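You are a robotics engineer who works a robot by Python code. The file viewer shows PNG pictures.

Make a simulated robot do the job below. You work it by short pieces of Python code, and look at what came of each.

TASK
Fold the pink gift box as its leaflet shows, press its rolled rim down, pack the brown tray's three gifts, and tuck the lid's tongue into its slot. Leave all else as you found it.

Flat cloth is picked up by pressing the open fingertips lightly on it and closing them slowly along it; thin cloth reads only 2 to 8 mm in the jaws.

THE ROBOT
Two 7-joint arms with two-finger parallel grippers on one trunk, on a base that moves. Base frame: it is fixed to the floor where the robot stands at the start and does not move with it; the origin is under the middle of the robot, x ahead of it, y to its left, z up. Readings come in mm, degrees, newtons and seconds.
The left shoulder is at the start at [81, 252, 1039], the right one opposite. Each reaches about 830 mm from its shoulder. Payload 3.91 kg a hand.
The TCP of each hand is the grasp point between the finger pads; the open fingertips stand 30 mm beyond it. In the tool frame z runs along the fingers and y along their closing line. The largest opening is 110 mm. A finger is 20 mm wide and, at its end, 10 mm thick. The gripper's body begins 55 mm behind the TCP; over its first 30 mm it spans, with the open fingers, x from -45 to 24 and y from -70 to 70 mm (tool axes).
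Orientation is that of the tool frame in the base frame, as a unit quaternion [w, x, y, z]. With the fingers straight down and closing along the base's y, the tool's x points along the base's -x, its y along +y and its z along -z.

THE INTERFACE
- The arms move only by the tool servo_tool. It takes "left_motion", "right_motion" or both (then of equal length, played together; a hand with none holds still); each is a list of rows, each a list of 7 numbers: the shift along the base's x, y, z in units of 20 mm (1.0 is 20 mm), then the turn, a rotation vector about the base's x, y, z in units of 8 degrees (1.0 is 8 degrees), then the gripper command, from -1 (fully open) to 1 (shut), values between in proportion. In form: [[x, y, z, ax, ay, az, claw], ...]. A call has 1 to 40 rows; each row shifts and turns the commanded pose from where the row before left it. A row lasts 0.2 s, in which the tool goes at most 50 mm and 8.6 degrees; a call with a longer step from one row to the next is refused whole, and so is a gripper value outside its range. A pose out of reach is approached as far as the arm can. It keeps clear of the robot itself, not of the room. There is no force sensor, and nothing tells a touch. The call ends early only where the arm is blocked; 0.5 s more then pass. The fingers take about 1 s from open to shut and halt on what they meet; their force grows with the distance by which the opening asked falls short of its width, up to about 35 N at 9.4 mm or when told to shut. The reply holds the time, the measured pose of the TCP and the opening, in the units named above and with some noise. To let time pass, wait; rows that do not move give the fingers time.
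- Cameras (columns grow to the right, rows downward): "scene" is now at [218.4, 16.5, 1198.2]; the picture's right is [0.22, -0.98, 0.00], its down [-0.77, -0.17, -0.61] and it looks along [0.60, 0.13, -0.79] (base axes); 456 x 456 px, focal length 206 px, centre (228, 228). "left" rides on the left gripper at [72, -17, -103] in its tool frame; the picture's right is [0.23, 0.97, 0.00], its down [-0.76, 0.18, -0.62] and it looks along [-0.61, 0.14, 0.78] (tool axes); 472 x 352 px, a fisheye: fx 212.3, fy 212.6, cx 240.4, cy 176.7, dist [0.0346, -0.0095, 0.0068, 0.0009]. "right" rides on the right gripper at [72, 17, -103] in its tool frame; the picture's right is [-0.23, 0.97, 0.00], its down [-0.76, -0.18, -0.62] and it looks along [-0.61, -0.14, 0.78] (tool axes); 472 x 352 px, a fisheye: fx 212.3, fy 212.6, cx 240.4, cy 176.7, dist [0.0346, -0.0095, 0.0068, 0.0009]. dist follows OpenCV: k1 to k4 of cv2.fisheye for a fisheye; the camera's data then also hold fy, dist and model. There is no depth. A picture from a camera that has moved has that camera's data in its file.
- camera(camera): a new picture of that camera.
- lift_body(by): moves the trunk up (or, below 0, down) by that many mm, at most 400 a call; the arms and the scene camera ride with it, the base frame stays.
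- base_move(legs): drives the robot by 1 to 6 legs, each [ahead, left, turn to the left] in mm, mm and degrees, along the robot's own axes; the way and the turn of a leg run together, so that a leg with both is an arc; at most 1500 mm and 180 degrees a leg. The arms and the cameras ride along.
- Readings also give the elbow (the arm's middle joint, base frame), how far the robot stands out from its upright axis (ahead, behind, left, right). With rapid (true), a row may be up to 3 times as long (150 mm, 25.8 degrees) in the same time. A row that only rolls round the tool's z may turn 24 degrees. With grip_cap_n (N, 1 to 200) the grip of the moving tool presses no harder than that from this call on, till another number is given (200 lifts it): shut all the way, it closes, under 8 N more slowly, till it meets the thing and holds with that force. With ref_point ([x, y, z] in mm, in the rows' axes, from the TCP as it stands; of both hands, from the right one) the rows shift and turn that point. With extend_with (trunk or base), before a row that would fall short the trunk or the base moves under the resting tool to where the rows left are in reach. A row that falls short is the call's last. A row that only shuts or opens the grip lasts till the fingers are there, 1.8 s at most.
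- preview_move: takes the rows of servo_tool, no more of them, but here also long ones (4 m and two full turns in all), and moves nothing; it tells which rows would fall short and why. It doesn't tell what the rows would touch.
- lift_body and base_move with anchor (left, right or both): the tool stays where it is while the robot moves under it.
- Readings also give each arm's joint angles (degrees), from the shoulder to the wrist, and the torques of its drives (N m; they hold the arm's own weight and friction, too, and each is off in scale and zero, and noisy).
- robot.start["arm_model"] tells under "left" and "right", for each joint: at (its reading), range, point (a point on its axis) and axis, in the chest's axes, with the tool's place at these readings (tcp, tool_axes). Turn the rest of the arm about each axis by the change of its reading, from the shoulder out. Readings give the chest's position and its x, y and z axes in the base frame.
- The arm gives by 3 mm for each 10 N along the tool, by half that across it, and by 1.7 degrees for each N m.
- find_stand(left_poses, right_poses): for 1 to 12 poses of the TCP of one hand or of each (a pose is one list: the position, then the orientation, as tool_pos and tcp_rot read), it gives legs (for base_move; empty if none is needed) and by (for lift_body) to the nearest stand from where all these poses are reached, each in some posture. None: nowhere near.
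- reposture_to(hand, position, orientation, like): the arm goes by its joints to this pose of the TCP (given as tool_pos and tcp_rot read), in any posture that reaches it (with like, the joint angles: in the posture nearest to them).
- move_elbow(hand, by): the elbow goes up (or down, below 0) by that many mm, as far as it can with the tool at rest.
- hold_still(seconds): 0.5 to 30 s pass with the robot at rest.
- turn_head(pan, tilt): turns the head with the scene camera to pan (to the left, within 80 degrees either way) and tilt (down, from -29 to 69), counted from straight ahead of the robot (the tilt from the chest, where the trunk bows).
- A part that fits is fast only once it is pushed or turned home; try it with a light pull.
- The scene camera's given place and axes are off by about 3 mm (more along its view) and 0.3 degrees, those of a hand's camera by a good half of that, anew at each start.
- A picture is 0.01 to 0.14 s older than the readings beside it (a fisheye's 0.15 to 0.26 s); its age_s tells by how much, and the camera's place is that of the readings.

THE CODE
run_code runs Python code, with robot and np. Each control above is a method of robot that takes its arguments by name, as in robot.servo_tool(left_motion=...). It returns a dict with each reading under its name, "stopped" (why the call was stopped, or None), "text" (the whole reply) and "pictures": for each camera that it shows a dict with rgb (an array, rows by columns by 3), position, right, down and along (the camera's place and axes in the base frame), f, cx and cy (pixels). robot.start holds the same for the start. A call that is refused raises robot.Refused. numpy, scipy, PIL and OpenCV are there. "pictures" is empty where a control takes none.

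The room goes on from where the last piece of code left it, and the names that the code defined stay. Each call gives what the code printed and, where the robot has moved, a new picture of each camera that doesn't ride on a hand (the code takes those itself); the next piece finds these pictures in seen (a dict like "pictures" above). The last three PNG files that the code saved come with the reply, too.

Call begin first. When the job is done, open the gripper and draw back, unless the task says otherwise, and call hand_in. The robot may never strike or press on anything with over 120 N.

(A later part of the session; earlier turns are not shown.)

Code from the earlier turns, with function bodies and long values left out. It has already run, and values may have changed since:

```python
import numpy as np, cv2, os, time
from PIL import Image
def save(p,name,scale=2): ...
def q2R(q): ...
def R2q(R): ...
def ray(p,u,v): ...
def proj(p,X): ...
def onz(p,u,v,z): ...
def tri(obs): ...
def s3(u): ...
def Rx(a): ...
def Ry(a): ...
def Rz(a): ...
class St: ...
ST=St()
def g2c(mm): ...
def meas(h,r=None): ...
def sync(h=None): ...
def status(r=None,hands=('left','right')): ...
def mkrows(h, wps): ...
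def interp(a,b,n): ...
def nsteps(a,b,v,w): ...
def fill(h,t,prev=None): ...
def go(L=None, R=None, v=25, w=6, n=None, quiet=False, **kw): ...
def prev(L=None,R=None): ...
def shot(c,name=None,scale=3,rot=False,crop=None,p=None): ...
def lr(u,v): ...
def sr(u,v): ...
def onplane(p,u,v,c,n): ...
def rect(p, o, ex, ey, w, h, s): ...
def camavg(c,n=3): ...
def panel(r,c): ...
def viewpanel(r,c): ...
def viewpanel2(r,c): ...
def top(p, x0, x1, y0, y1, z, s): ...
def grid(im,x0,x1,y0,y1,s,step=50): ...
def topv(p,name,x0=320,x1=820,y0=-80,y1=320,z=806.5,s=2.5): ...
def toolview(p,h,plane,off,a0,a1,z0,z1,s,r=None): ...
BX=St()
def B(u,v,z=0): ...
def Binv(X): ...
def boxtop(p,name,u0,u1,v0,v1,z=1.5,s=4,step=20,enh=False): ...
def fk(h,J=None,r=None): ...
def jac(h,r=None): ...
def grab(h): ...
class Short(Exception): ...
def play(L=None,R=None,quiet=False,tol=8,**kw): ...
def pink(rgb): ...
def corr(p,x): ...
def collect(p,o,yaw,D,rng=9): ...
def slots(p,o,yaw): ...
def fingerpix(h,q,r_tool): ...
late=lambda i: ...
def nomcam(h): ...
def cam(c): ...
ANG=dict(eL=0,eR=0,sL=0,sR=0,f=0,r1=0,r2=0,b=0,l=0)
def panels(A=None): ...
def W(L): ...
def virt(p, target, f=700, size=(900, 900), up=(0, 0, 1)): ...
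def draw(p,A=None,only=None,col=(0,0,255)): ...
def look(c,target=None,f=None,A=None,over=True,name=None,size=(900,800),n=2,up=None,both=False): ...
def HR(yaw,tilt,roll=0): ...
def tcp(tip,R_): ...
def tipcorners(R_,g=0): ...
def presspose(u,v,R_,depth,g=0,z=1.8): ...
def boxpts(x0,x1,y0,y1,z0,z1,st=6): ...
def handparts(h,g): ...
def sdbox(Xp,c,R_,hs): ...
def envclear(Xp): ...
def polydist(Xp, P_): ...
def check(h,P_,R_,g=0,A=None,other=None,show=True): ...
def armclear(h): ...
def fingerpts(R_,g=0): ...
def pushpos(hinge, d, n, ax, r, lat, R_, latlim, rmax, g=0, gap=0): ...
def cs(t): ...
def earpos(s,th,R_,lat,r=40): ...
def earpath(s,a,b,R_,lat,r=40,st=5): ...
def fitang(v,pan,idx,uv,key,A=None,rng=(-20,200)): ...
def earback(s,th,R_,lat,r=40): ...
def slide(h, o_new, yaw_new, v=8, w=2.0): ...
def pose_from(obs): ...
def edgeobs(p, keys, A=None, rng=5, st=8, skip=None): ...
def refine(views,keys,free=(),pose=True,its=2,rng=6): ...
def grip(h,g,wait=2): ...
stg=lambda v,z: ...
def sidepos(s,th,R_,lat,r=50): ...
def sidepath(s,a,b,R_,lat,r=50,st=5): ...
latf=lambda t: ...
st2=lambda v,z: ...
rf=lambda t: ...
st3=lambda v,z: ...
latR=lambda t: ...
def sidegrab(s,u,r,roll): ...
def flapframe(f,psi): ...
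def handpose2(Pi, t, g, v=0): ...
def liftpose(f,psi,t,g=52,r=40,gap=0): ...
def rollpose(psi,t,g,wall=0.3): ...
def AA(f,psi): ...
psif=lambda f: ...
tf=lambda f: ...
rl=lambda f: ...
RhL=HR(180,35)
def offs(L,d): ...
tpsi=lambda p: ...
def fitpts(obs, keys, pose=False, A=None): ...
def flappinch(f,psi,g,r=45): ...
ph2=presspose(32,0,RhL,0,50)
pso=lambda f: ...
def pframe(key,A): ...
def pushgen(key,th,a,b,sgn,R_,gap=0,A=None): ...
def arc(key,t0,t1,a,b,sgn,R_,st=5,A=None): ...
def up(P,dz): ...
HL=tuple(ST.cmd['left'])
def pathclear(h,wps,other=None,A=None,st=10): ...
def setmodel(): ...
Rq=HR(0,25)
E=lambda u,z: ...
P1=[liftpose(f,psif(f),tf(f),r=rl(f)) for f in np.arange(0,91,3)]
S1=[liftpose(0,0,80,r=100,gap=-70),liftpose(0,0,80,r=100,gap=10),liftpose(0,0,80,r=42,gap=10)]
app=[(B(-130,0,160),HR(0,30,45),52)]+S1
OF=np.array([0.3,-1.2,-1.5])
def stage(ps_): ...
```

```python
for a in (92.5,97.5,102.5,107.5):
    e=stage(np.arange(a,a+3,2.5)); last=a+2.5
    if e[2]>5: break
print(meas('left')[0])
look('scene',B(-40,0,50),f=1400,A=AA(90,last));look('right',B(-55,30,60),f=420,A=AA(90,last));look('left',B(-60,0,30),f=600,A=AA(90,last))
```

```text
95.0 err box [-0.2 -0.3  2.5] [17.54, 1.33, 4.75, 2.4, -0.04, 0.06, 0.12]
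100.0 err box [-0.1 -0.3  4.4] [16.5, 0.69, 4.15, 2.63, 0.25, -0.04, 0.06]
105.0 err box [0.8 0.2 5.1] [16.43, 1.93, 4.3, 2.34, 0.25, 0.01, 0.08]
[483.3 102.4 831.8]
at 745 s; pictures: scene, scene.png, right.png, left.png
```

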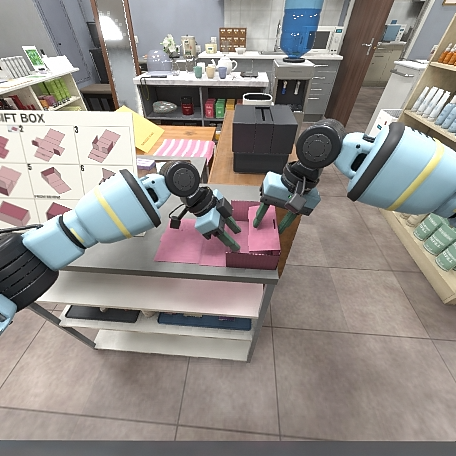

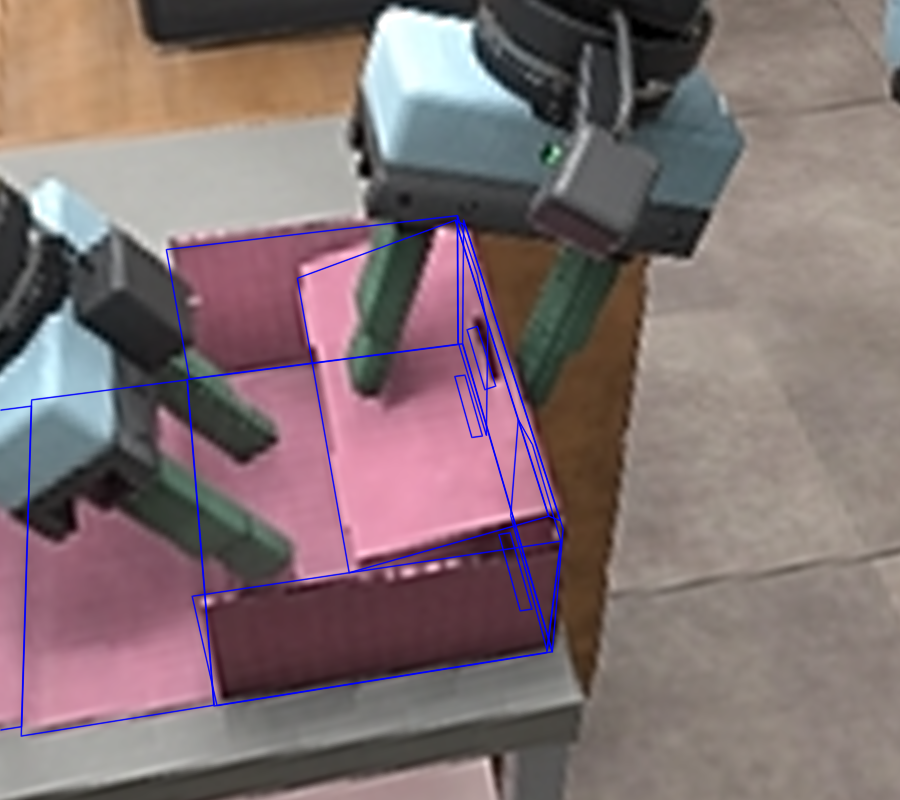

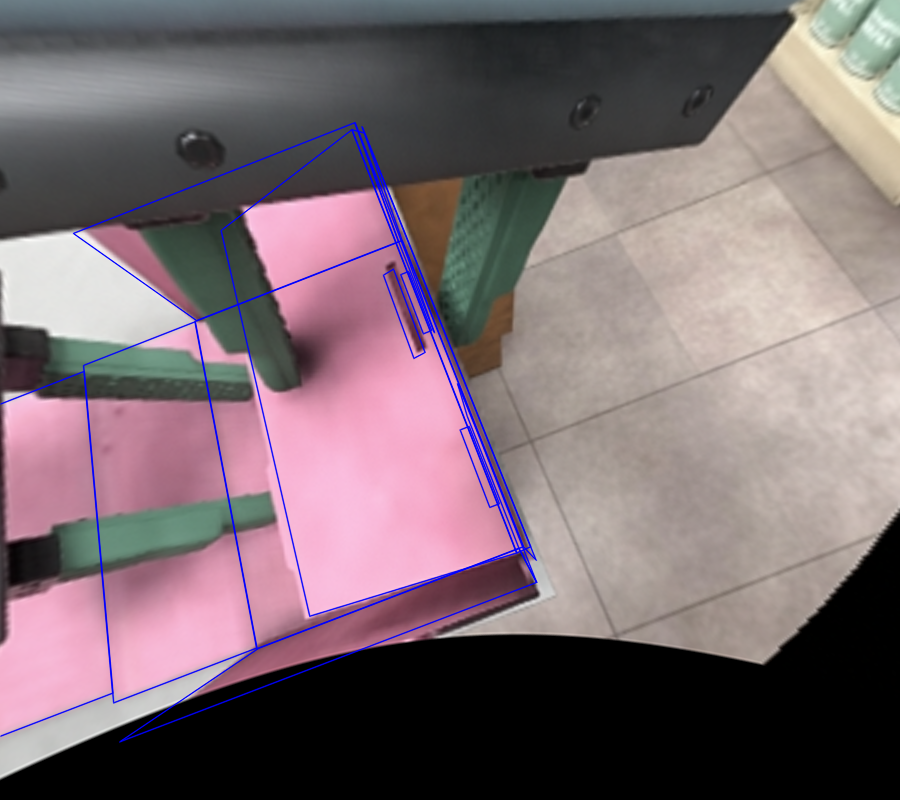

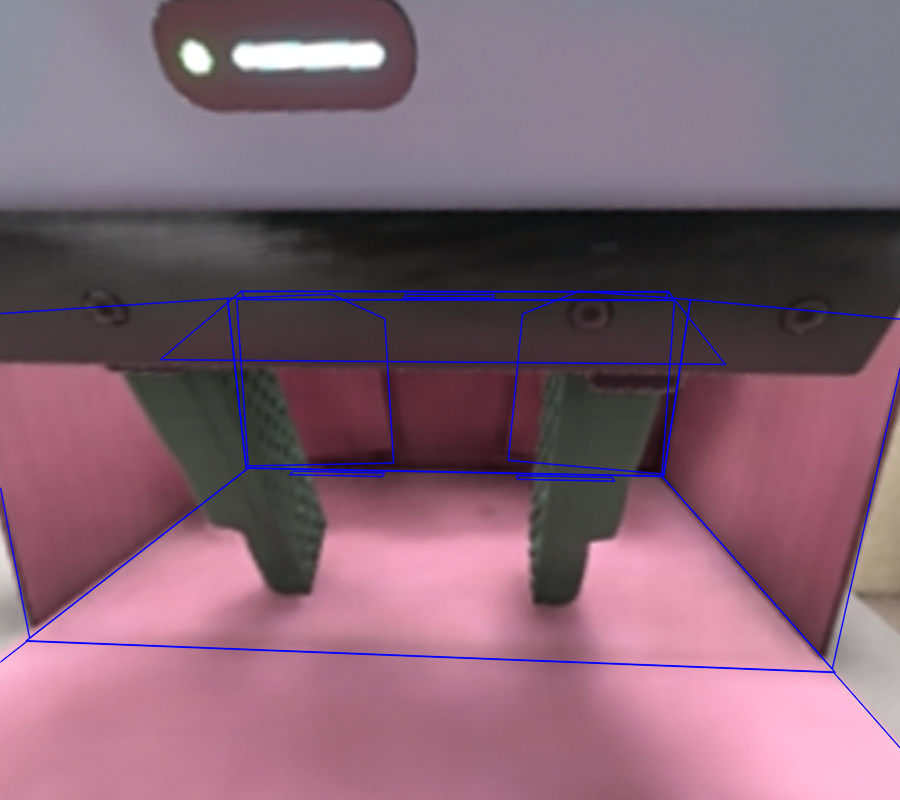

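```python
OF=np.array([0.3,-1.2,-2.5])
for a in (107.5,112.5,117.5,122.5):
    e=stage(np.arange(a,a+3,2.5)); last=a+2.5
    if e[2]>7: break
print(meas('left')[0],meas('right')[2])
look('scene',B(-40,0,50),f=1400,A=AA(90,last));look('right',B(-55,30,60),f=420,A=AA(90,last));look('left',B(-60,0,30),f=600,A=AA(90,last))
```

```text
110.0 err box [ 1.5 -0.3  5.2] [16.32, 1.19, 3.96, 1.27, -0.08, -0.06, 0.04]
115.0 err box [ 1.5 -0.1  6.1] [16.23, 1.07, 3.49, 1.63, -0.14, -0.21, 0.09]
120.0 err box [ 1.8 -0.1  5.2] [14.99, 1.36, 2.93, 2.0, 0.13, -0.38, 0.06]
125.0 err box [ 0.8 -0.2  6.3] [15.45, 1.44, 2.93, 1.2, 0.19, -0.54, -0.03]
[483.2 102.4 831.8] 51.8
at 748 s; pictures: scene, scene.png, right.png, left.png
```

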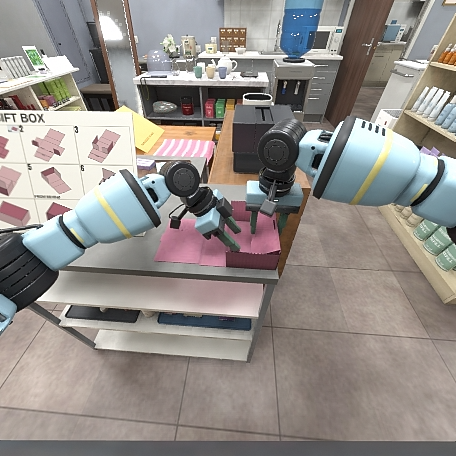

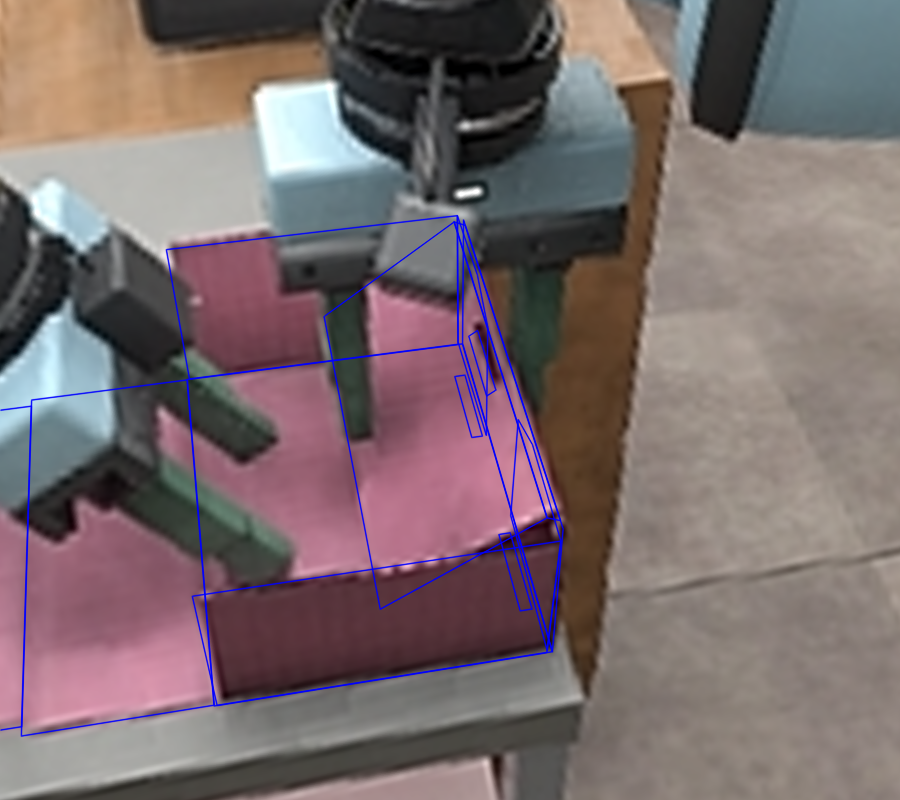

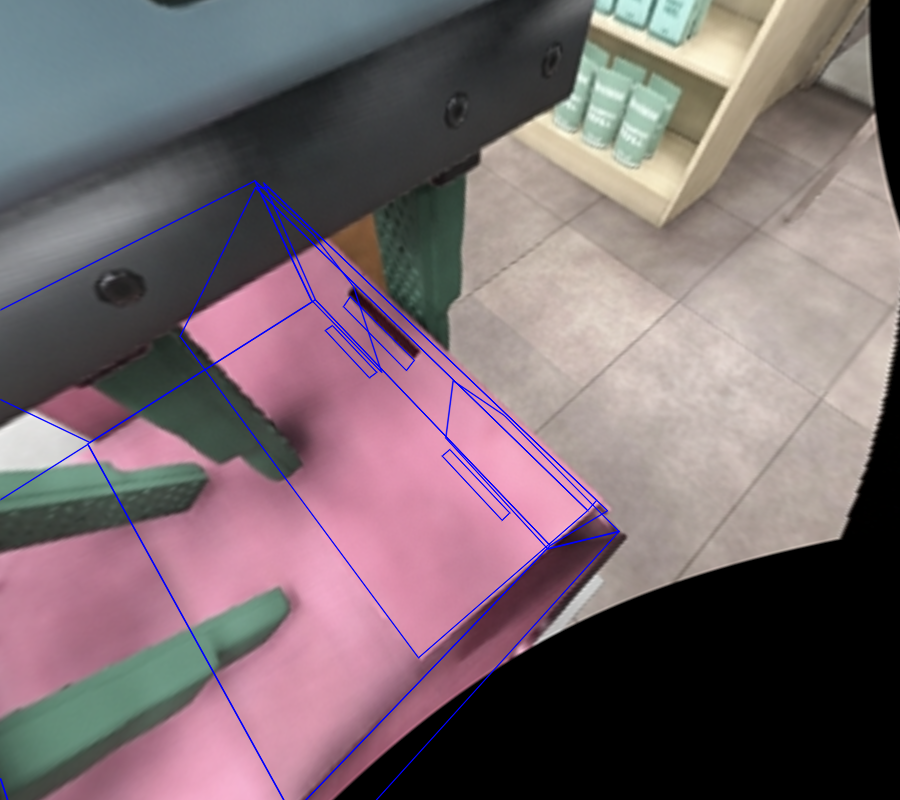

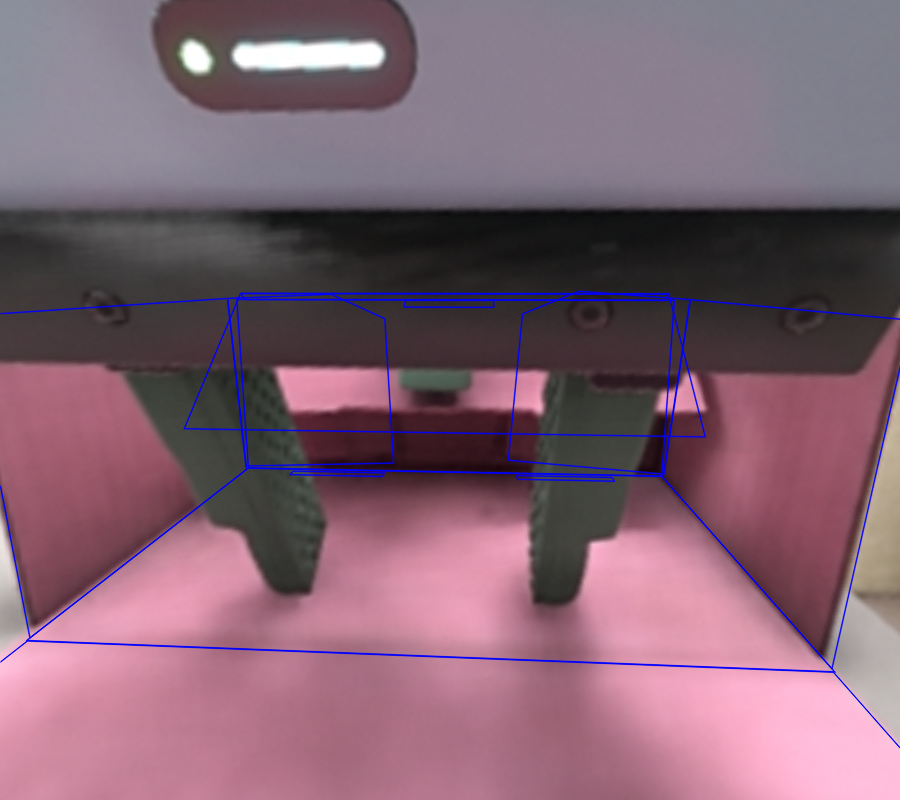

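```python
from scipy.optimize import brentq
def closepose(g,r=55,wall=0.8):
    psi=brentq(lambda p_: rollpose(p_,0,g,wall)[1]-r,100,179.9) if g>7.6 else 179.9
    h2,d,n=flapframe(90,psi); z=(h2-0.8*n+r*d)[1]
    return handpose2(np.array([-61.8-wall+g,z]),0,g),psi
def cstage(gs):
    W_=[]; a=tuple(ST.cmd['right'])
    for g in gs:
        P_,psi=closepose(g); P_=(P_[0]+OF,P_[1],g)
        W_+=[((a[0]+P_[0])/2,P_[1],g),P_,P_]; a=P_
    r=play(R=W_,quiet=True); e=Rz(-BX.yaw)@(meas('right')[0]-ST.cmd['right'][0]); print(g,round(psi),'err box',e,'open',meas('right')[2],r['right_joint torques']); return e,psi
for gs in ([48.5],[45],[41,37],[33,29],[25]):
    e,last=cstage(gs)
    if e[2]>7.5: break
look('scene',B(-40,0,50),f=1400,A=AA(90,last));look('right',B(-50,30,40),f=420,A=AA(90,last));look('left',B(-60,0,30),f=600,A=AA(90,last))
```

```text
48.5 131 err box [1.3 0.3 6.6] open 49.0 [15.04, 2.52, 3.17, 1.81, 0.03, -0.54, 0.06]
45 136 err box [ 2.5 -0.6  6.3] open 46.0 [14.74, 2.85, 2.58, 1.28, -0.35, -0.31, 0.03]
BAD None
left pos [483.2 102.4 831.8] err [ 0.9 -1.5  4. ] roterr [-0.3 -0.2 -0.1] open 50.2 J [104.  19. -70.  78.  92. -72. -42.]
right pos [477.1  10.9 860. ] err [1.4 1.2 7.9] roterr [ 0.3 -0.2  0. ] open 37.5 J [123.  22. -87.  83.  89. -92.  65.]
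clock 750.7 stopped None
Traceback (most recent call last):
  File "code64", line 14, in <module>
    e,last=cstage(gs)
           ~~~~~~^^^^
  File "code64", line 12, in cstage
    r=play(R=W_,quiet=True); e=Rz(-BX.yaw)@(meas('right')[0]-ST.cmd['right'][0]); print(g,round(psi),'err box',e,'open',meas('right')[2],r['right_joint torques']); return e,psi
  File "code16", line 25, in play
    raise Short()
Short
at 751 s; pictures: scene
```

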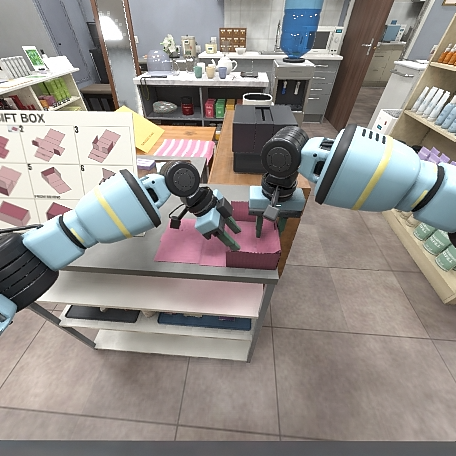

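```python
P_,last=closepose(37); ST.cmd['right']=[P_[0]+OF,P_[1],37]
status(); print(last,ST.last['right_joint torques'])
look('scene',B(-40,0,50),f=1400,A=AA(90,last));look('right',B(-50,30,40),f=420,A=AA(90,last));look('left',B(-60,0,30),f=700,over=False)
```

```text
left pos [483.2 102.4 831.8] err [ 0.9 -1.5  4. ] roterr [-0.3 -0.2 -0.1] open 50.2 J [104.  19. -70.  78.  92. -72. -42.]
right pos [477.1  10.9 860. ] err [1.4 1.2 7.9] roterr [ 0.3 -0.2  0. ] open 37.5 J [123.  22. -87.  83.  89. -92.  65.]
clock 750.7 stopped None
147.14775122354152 [13.21, 2.13, 1.58, 1.65, 0.04, -0.46, -0.01]
at 751 s; pictures: scene.png, right.png, left.png
```

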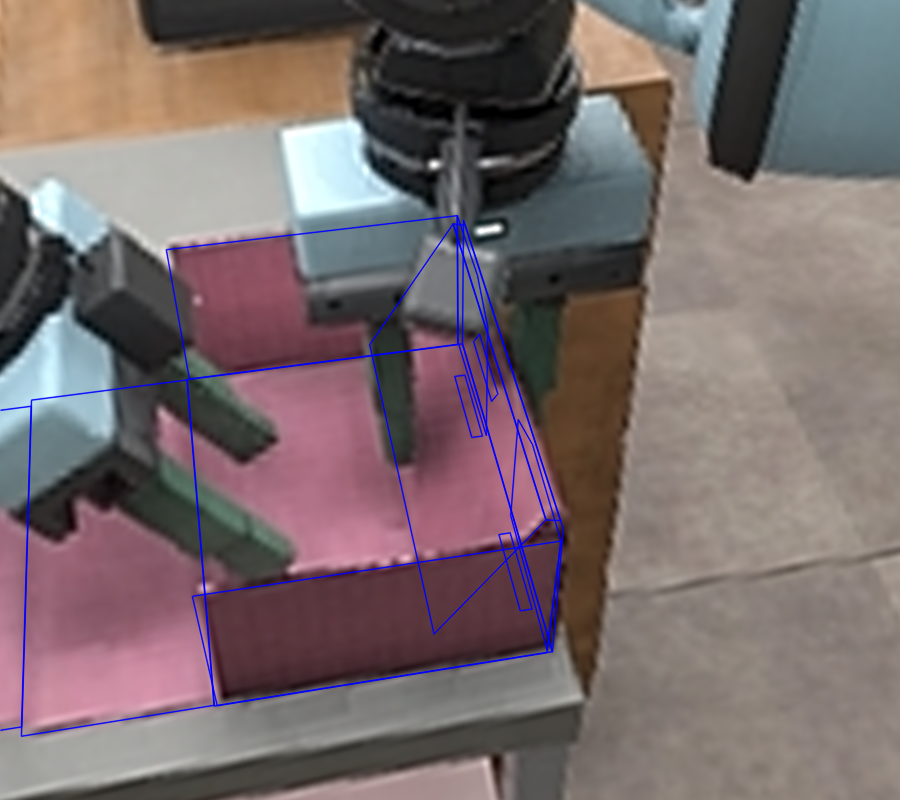

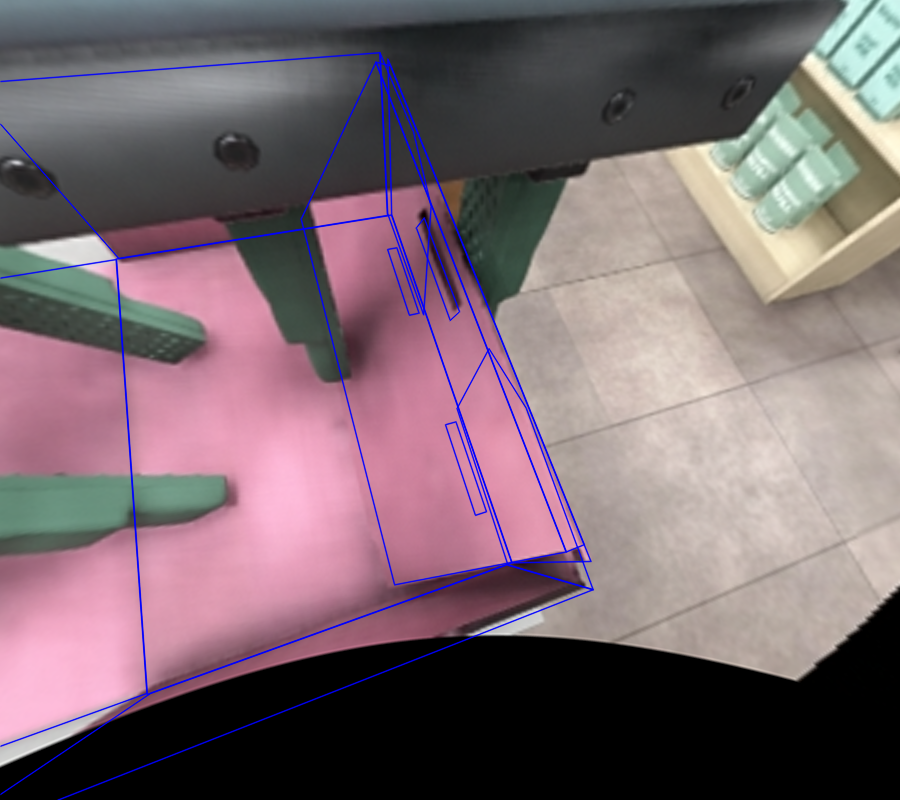

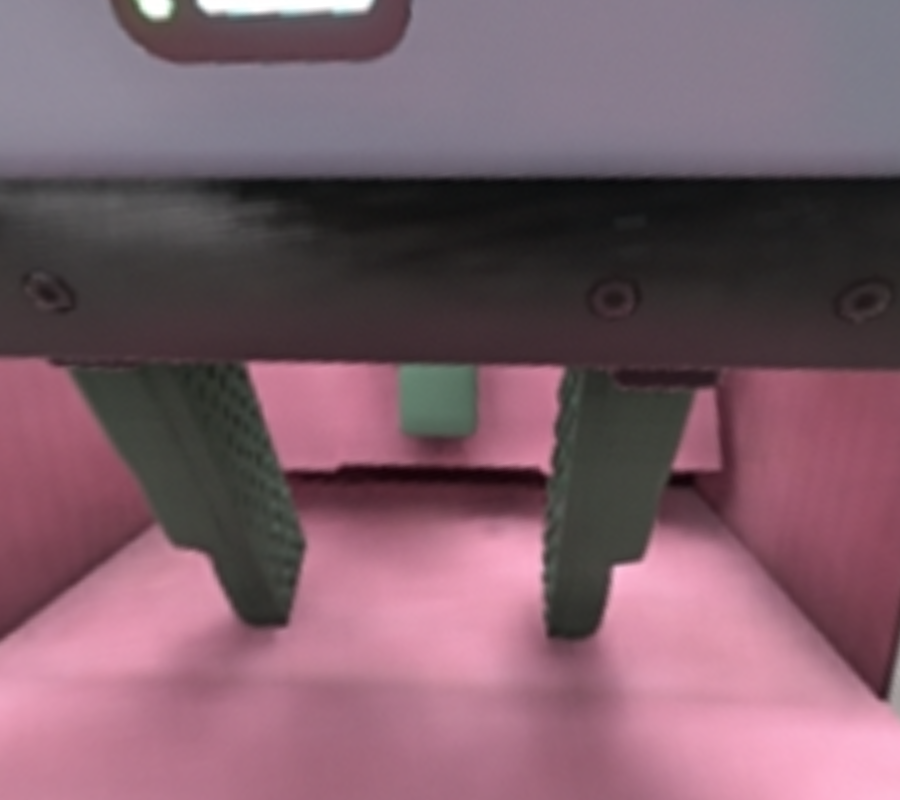

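```python
def cstage(gs):
    W_=[]; a=tuple(ST.cmd['right'])
    for g in gs:
        P_,psi=closepose(g); P_=(P_[0]+OF,P_[1],g)
        W_+=[((a[0]+P_[0])/2,P_[1],g),P_,P_]; a=P_
    r=play(R=W_,quiet=True,tol=14); e=Rz(-BX.yaw)@(meas('right')[0]-ST.cmd['right'][0]); print(g,round(psi),'err box',e,'open',meas('right')[2],r['right_joint torques'],meas('left')[0]); return e,psi
for gs,dz in (([33],-1),([29],0),([25],0.5),([21],1),([17],1)):
    OF=np.array([0.3,-1.2,dz]); e,last=cstage(gs)
    if e[2]>9: break
look('scene',B(-40,0,50),f=1400,A=AA(90,last));look('right',B(-50,30,40),f=520,over=False);look('left',B(-60,0,20),f=800,over=False)
```

```text
33 152 err box [2.1 1.  4.2] open 33.3 [16.85, 3.39, 4.13, 1.77, -0.01, -0.81, 0.07] [483.2 102.4 831.8]
29 157 err box [ 1.1 -0.5  2.7] open 27.5 [18.01, 2.94, 5.1, 0.81, -0.26, -0.4, -0.04] [483.2 102.4 831.8]
25 161 err box [0.8 0.3 3.6] open 24.6 [17.67, 3.17, 4.6, 1.09, -0.36, -0.26, -0.02] [483.2 102.4 831.8]
21 166 err box [ 1.4 -0.4  2.8] open 20.8 [17.81, 2.95, 4.94, 1.54, 0.03, -0.63, 0.07] [483.2 102.4 831.8]
17 170 err box [0.5 0.2 1.4] open 17.3 [19.07, 2.87, 4.97, 0.91, -0.05, -0.68, 0.02] [483.2 102.4 831.8]
at 755 s; pictures: scene, scene.png, right.png, left.png
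```

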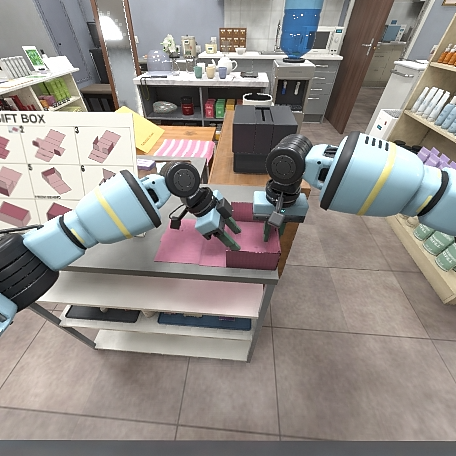

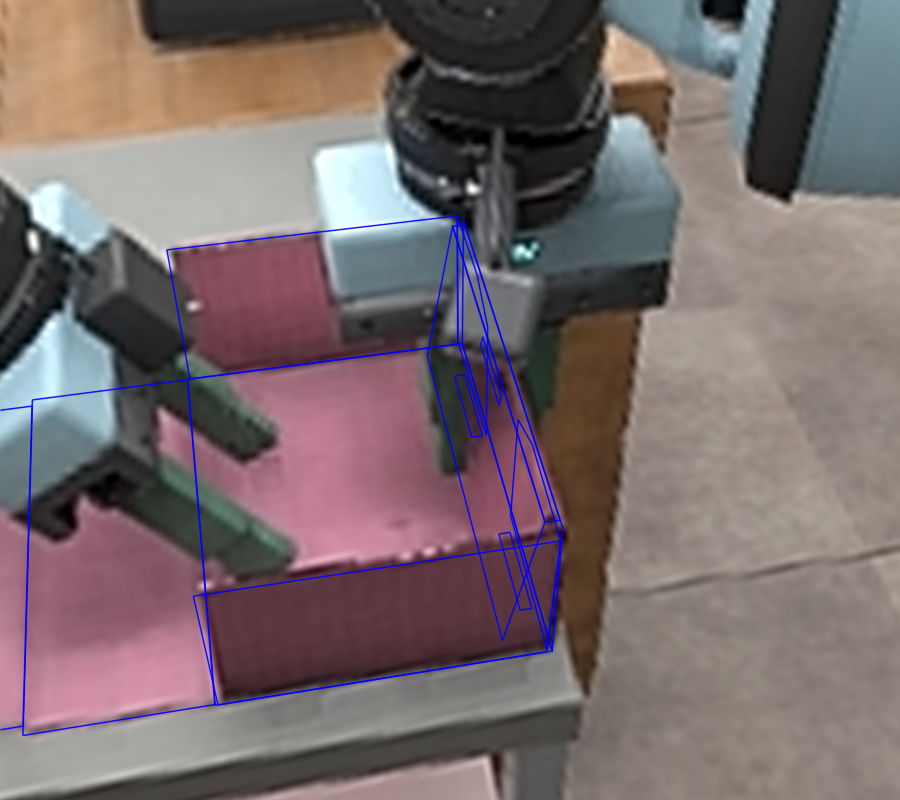

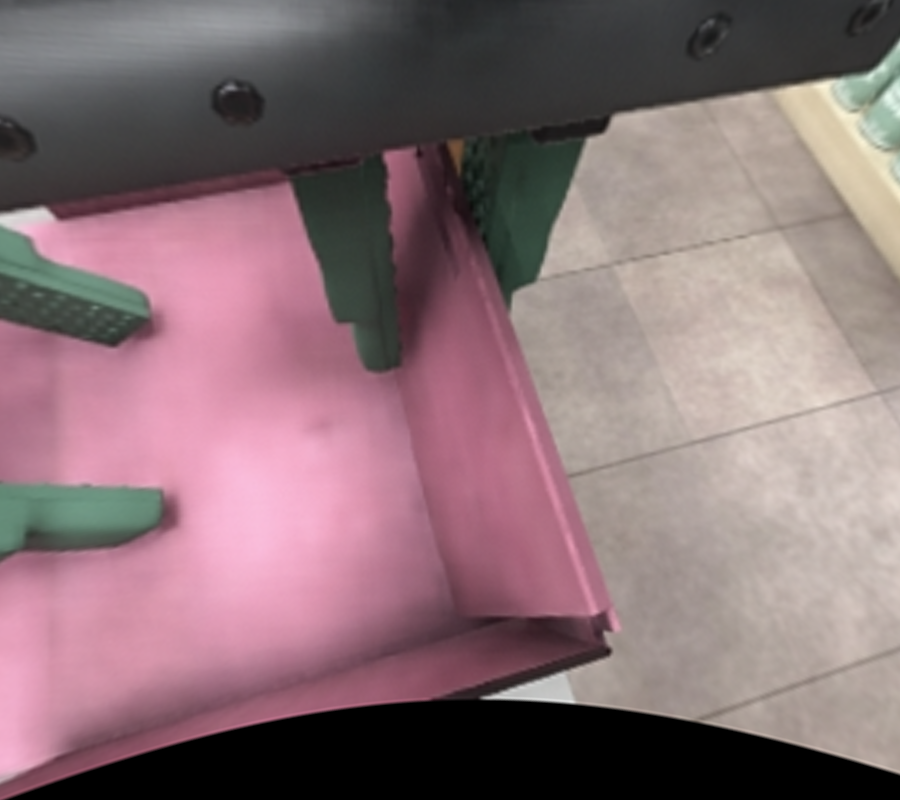

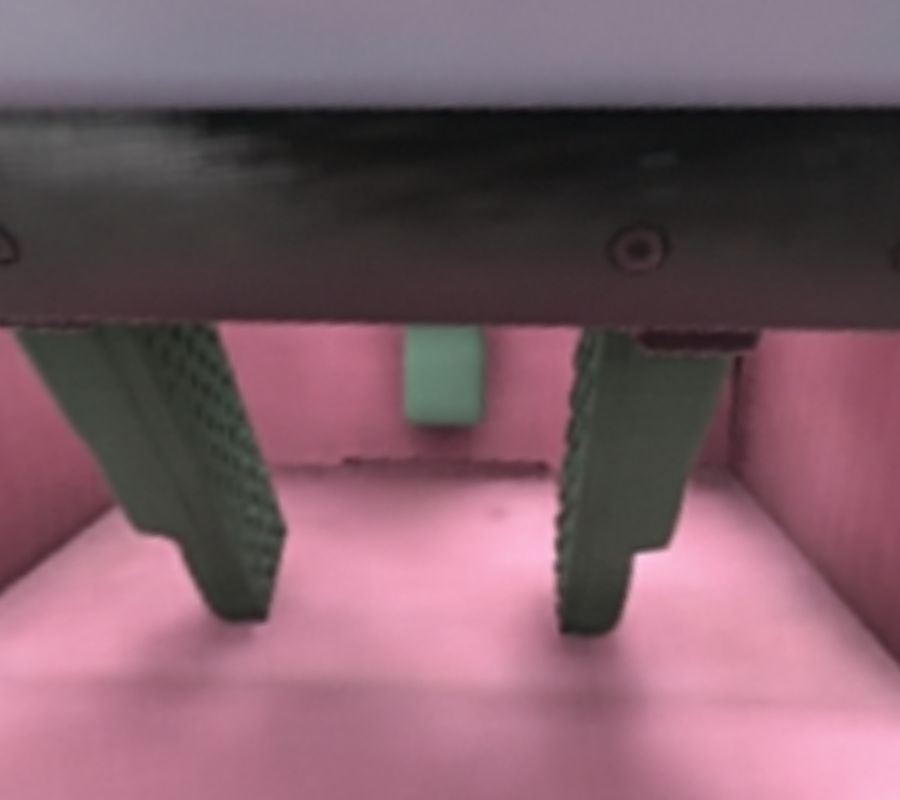

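```python
for gs,dz in (([13.5],1.5),([10],1.5),([6.5],1.5)):
    OF=np.array([0.3,-0.8,dz]); e,last=cstage(gs)
look('right',B(-50,30,40),f=520,over=False);look('left',B(-60,0,20),f=800,over=False)
```

```text
13.5 174 err box [0.8 1.  2.1] open 14.8 [18.56, 2.36, 5.08, 1.58, 0.08, -0.39, 0.03] [483.  101.9 831.8]
10 177 err box [0.6 0.6 2.1] open 8.5 [18.37, 1.63, 5.75, 2.28, 0.33, -0.13, 0.05] [483.  101.9 831.8]
6.5 180 err box [2.1 0.7 2.3] open 7.9 [17.98, 2.47, 5.27, 2.01, 0.39, -0.6, 0.08] [483.  101.9 831.8]
at 758 s; pictures: scene, right.png, left.png
```

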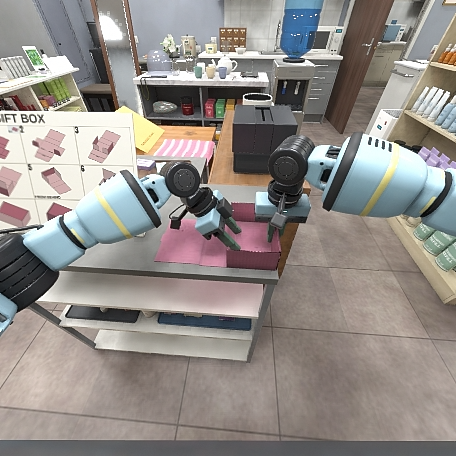

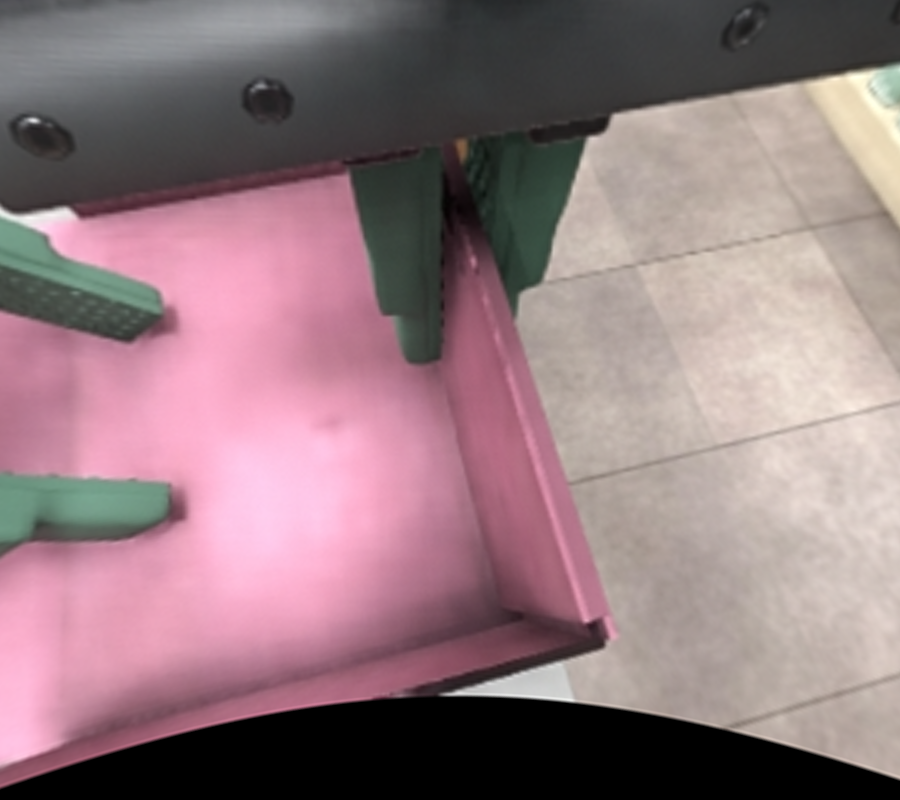

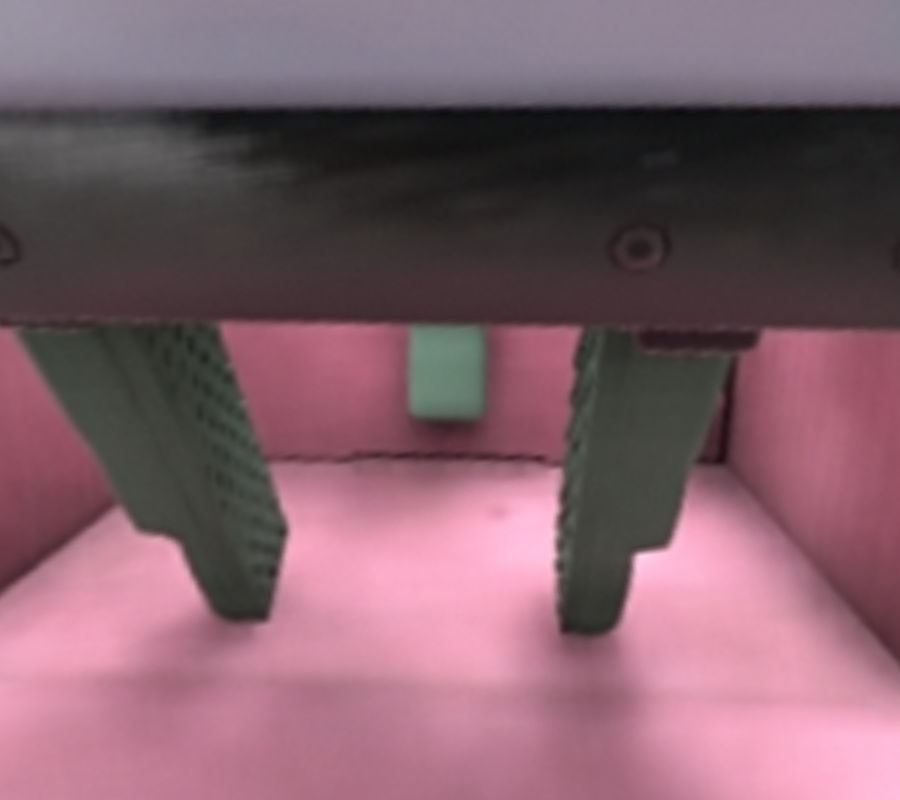

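```python
c=ST.cmd['right']
play(R=[(c[0]-Rz(BX.yaw)[:,0]*0.7,c[1],3)]*4,tol=14)
look('left',B(-60,0,10),f=1100,over=False,name='a',size=(1000,400),n=4)
play(R=[(ST.cmd['right'][0],c[1],0)]*5,tol=14)
look('right',B(-50,30,40),f=620,over=False);look('left',B(-60,0,10),f=1100,over=False,size=(1000,400),n=4)
```

```text
right pos [475.   -5.4 848.1] err [0.5 0.4 2.7] roterr [-0.1 -0.3  0.1] open 5.8 J [122.  25. -89.  85.  88. -90.  64.]
clock 759.3 stopped None
right pos [474.8  -5.5 848.1] err [0.3 0.3 2.7] roterr [-0.2 -0.3  0.1] open 5.2 J [122.  25. -89.  85.  88. -90.  64.]
clock 761.1 stopped None
at 761 s; pictures: scene, a.png, right.png, left.png
```

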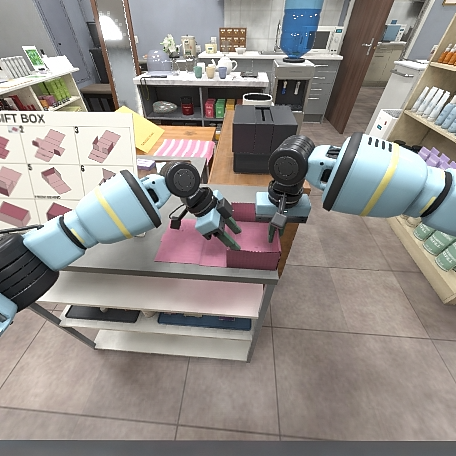

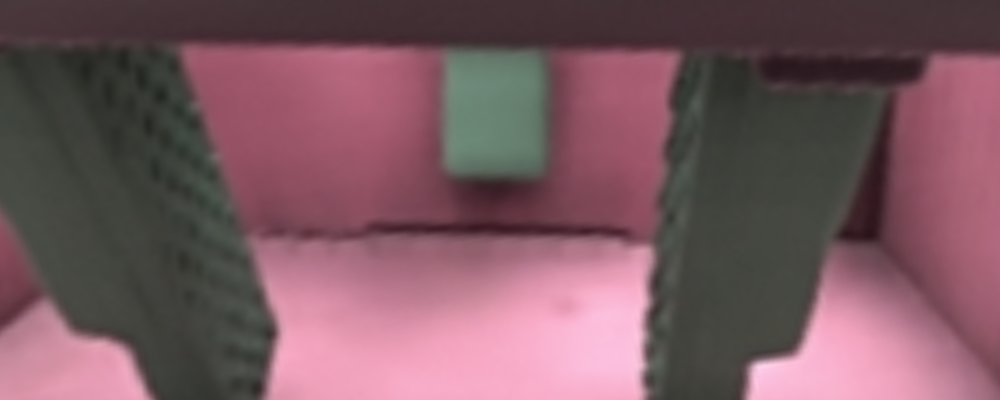

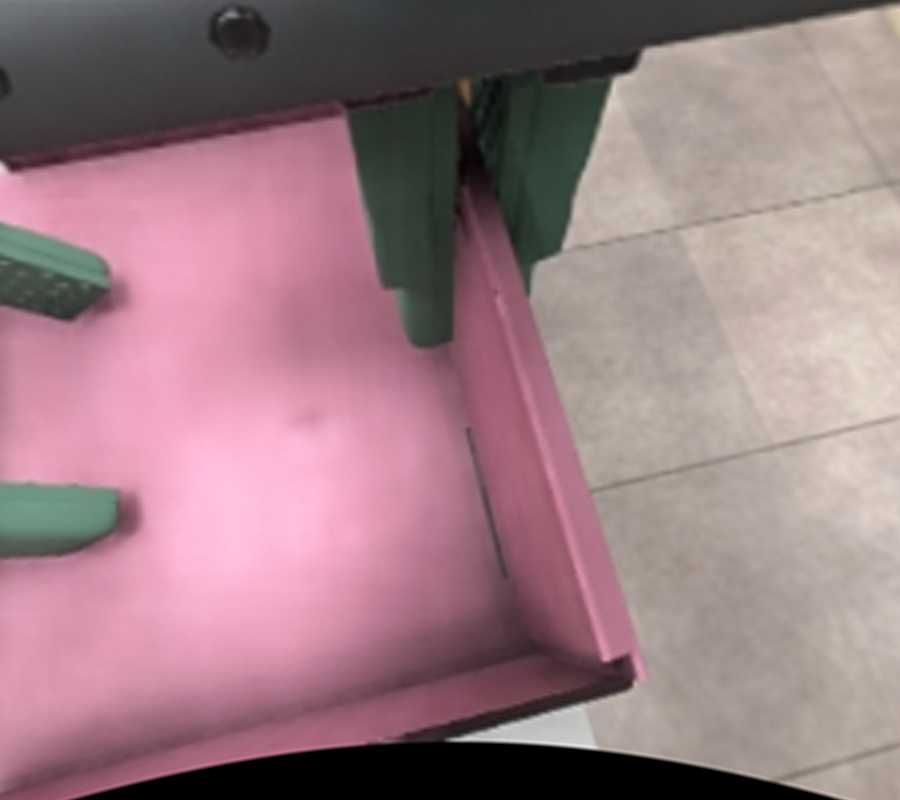

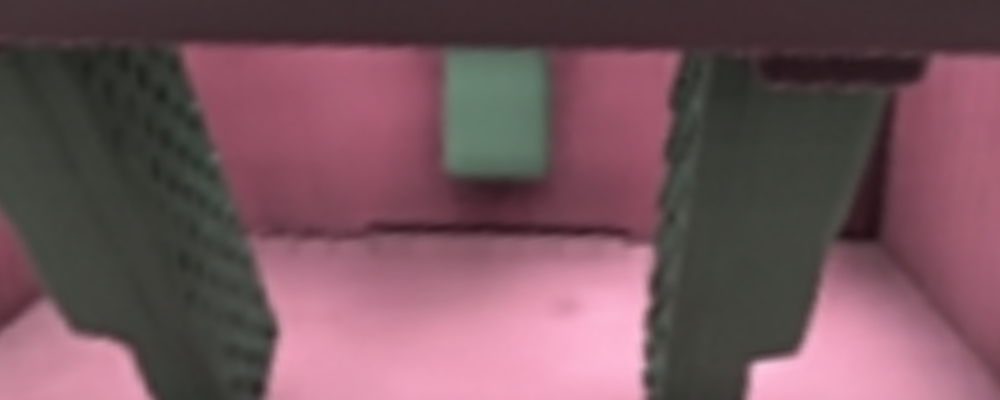

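```python
def strip(c,target,f,size=(1000,160),n=3):
    p=camavg(c,n); return virt(p,target,f,size)['rgb']
c=ST.cmd['right']; play(R=[(c[0],c[1],0)]*3,tol=14,grip_cap_n=18)
t0=np.array(ST.last['right_joint torques']); z0=meas('right')[0][2]
fr=[strip('left',B(-56,0,4),1300)]
for k in range(7):
    c=ST.cmd['right']; r=play(R=[(c[0]-[0,0,1],c[1],0),(c[0]-[0,0,2],c[1],0)],tol=22,quiet=True)
    F=np.linalg.lstsq(jac('right'),np.array(r['right_joint torques'])-t0,rcond=None)[0]
    print(k,meas('right')[0],meas('right')[0]-ST.cmd['right'][0],meas('right')[2],F,r['stopped'])
    fr.append(strip('left',B(-56,0,4),1300))
    if z0-meas('right')[0][2]>3.5 or F[2]<-40: break
Image.fromarray(np.vstack(fr)).save('a.png')
look('right',B(-50,30,40),f=620,over=False)
```

```text
right pos [474.8  -5.5 848.1] err [0.3 0.3 2.7] roterr [-0.2 -0.3  0.1] open 5.9 J [122.  25. -89.  85.  88. -90.  64.]
clock 761.8 stopped None
0 [474.8  -5.6 848.1] [0.3 0.2 4.7] 5.9 [ 4.1  1.5 -6.1] None
1 [474.8  -5.6 848.1] [0.3 0.2 6.7] 5.9 [  5.4   2.9 -10.6] None
2 [474.8  -5.5 848. ] [0.3 0.3 8.6] 5.9 [  6.1   6.2 -14.6] None
3 [474.8  -5.5 848. ] [ 0.3  0.3 10.6] 5.9 [  4.9   2.8 -15. ] None
4 [474.8  -5.5 847.8] [ 0.3  0.3 12.4] 5.7 [  5.5   3.  -21.1] None
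5 [475.2  -4.8 845.8] [ 0.7  1.  12.4] 5.9 [  6.7   6.3 -21.8] None
6 [474.8  -5.3 844.9] [ 0.3  0.5 13.5] 6.0 [  4.    3.9 -22.1] None
at 766 s; pictures: scene, a.png, right.png
```

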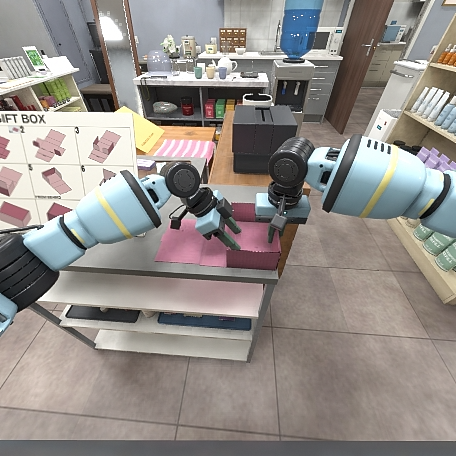

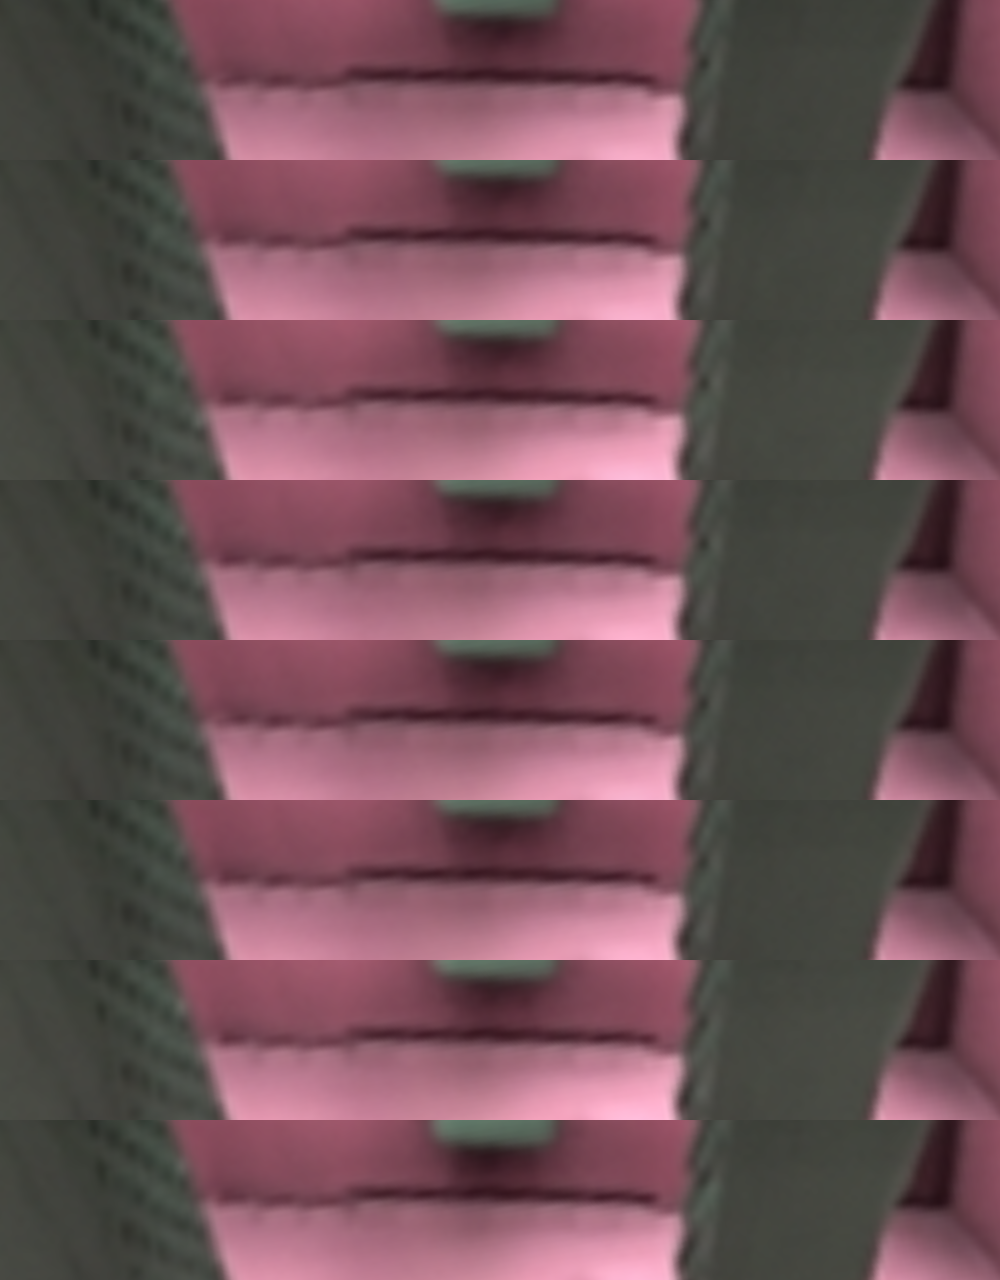

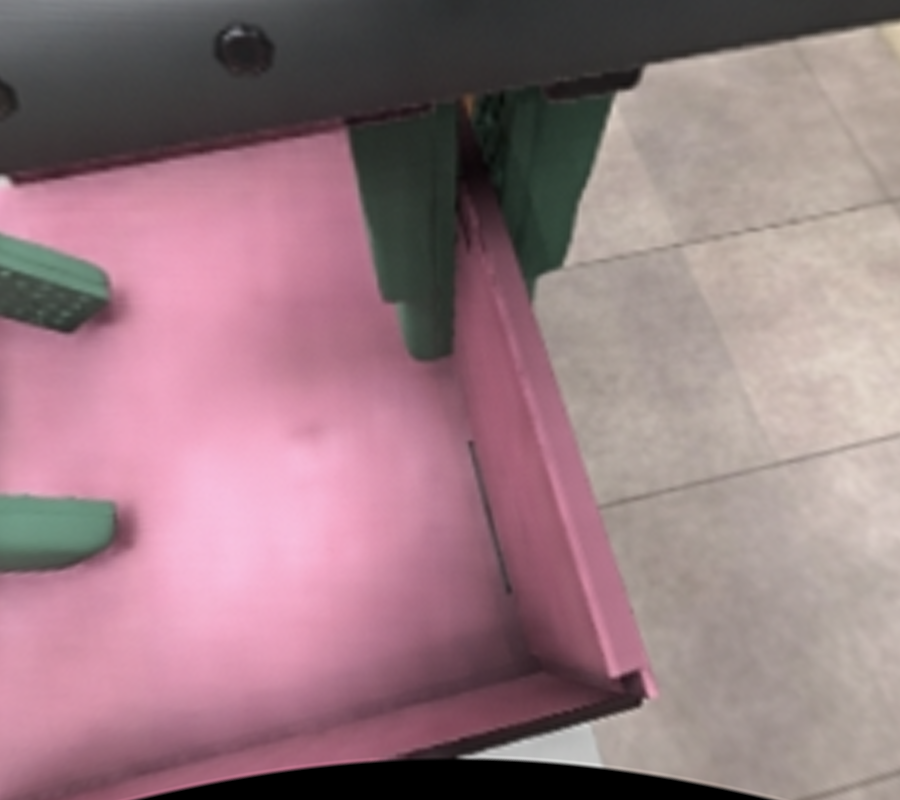

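```python
c=ST.cmd['right']; play(R=interp(tuple(c),(c[0]+[0,0,10.5],c[1],0),4),tol=22)
ANG.update(f=90,r1=80,r2=100,eL=90,eR=90,sL=90,sR=90)
HRt=(meas('right')[0],meas('right')[1],6)
Rpr=HR(217,62)
def rimpress(v,z,R_,u=-57.5):
    C=tipcorners(R_); low=C[np.argsort(C[:,2])[:2]].mean(0); return (tcp(B(u,v,z)-low,R_),R_,0)
Pp=rimpress(52,71,Rpr)
check('left',*Pp,other=HRt)
app=[(ph2+[0,8,30],RhL,50),(ph2+[-30,60,110],RhL,0),(Pp[0]+[-25,45,30],Rpr,0),up(Pp,8)]
pathclear('left',app,HRt); prev(L=app+[Pp])
```

```text
right pos [474.8  -5.3 844.7] err [0.3 0.5 2.8] roterr [-0.3 -0.8  0. ] open 6.0 J [122.  25. -89.  85.  88. -90.  64.]
clock 767.3 stopped None
tip:table 71.0 [('r2', 1.0), ('r1', 1.0)] | fing:table 85.1 [('sL', 15.7), ('r2', 18.6)] | body:table 97.7 [('sL', 28.1)] | cam:table 61.2 [] | wrist:table 115.4 [] | other 0.9
path: box (3.8, 'tip', 'base', 0) env (5.6, 'tip', 'table', 0) other 0.9
every row is in reach
at 767 s; pictures: scene
```

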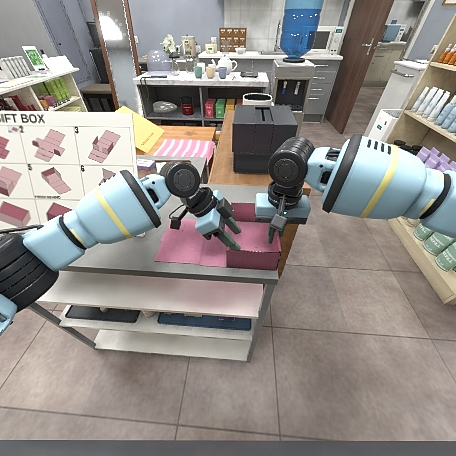

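```python
from scipy.spatial import cKDTree
Xo=np.vstack([HRt[0]+v_@HRt[1].T for v_ in handparts('right',6).values()]); tree=cKDTree(Xo)
HP=handparts('left',0); allp=np.vstack(list(HP.values())); nontip=np.vstack([HP[k] for k in('body','cam','wrist')])
PW={k:W(v_) for k,v_ in panels().items() if k in('sL','sR','r2','b','l')}
out=[]
for yw in (180,190,200,210,220,230,245):
  for tl in (55,62,70,78):
    for rl_ in (0,180):
      for vv in (45,55,65):
        R_=HR(yw,tl,rl_); P_=rimpress(vv,71,R_)[0]
        do=tree.query(P_+allp[::2]@R_.T)[0].min(); Xn=P_+nontip[::2]@R_.T
        de=envclear(Xn)[0]; db=min(polydist(Xn,q).min() for q in PW.values())
        out.append((round(min(do,de,db),1),yw,tl,rl_,vv,round(do),round(de),round(db)))
out.sort(reverse=True)
for o_ in out[:14]: print(o_)
```

```text
(np.float64(32.9), 245, 78, 180, 65, 33, 65, 38)
(np.float64(24.5), 245, 78, 0, 65, 25, 77, 38)
(np.float64(24.3), 245, 78, 180, 55, 24, 60, 28)
(np.float64(21.5), 245, 70, 180, 65, 22, 77, 41)
(np.float64(20.0), 230, 70, 180, 65, 20, 70, 21)
(np.float64(19.3), 200, 70, 0, 65, 19, 29, 19)
(np.float64(18.0), 220, 70, 180, 65, 21, 69, 18)
(np.float64(16.0), 200, 70, 0, 55, 16, 25, 19)
(np.float64(15.8), 190, 70, 0, 65, 16, 24, 19)
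(np.float64(15.6), 245, 78, 0, 55, 16, 76, 28)
(np.float64(15.3), 245, 78, 180, 45, 15, 57, 19)
(np.float64(15.3), 210, 70, 0, 65, 15, 46, 19)
(np.float64(13.8), 200, 62, 180, 65, 16, 82, 14)
(np.float64(13.7), 245, 70, 0, 65, 14, 89, 41)
at 767 s; pictures: none, as the robot has not moved
```

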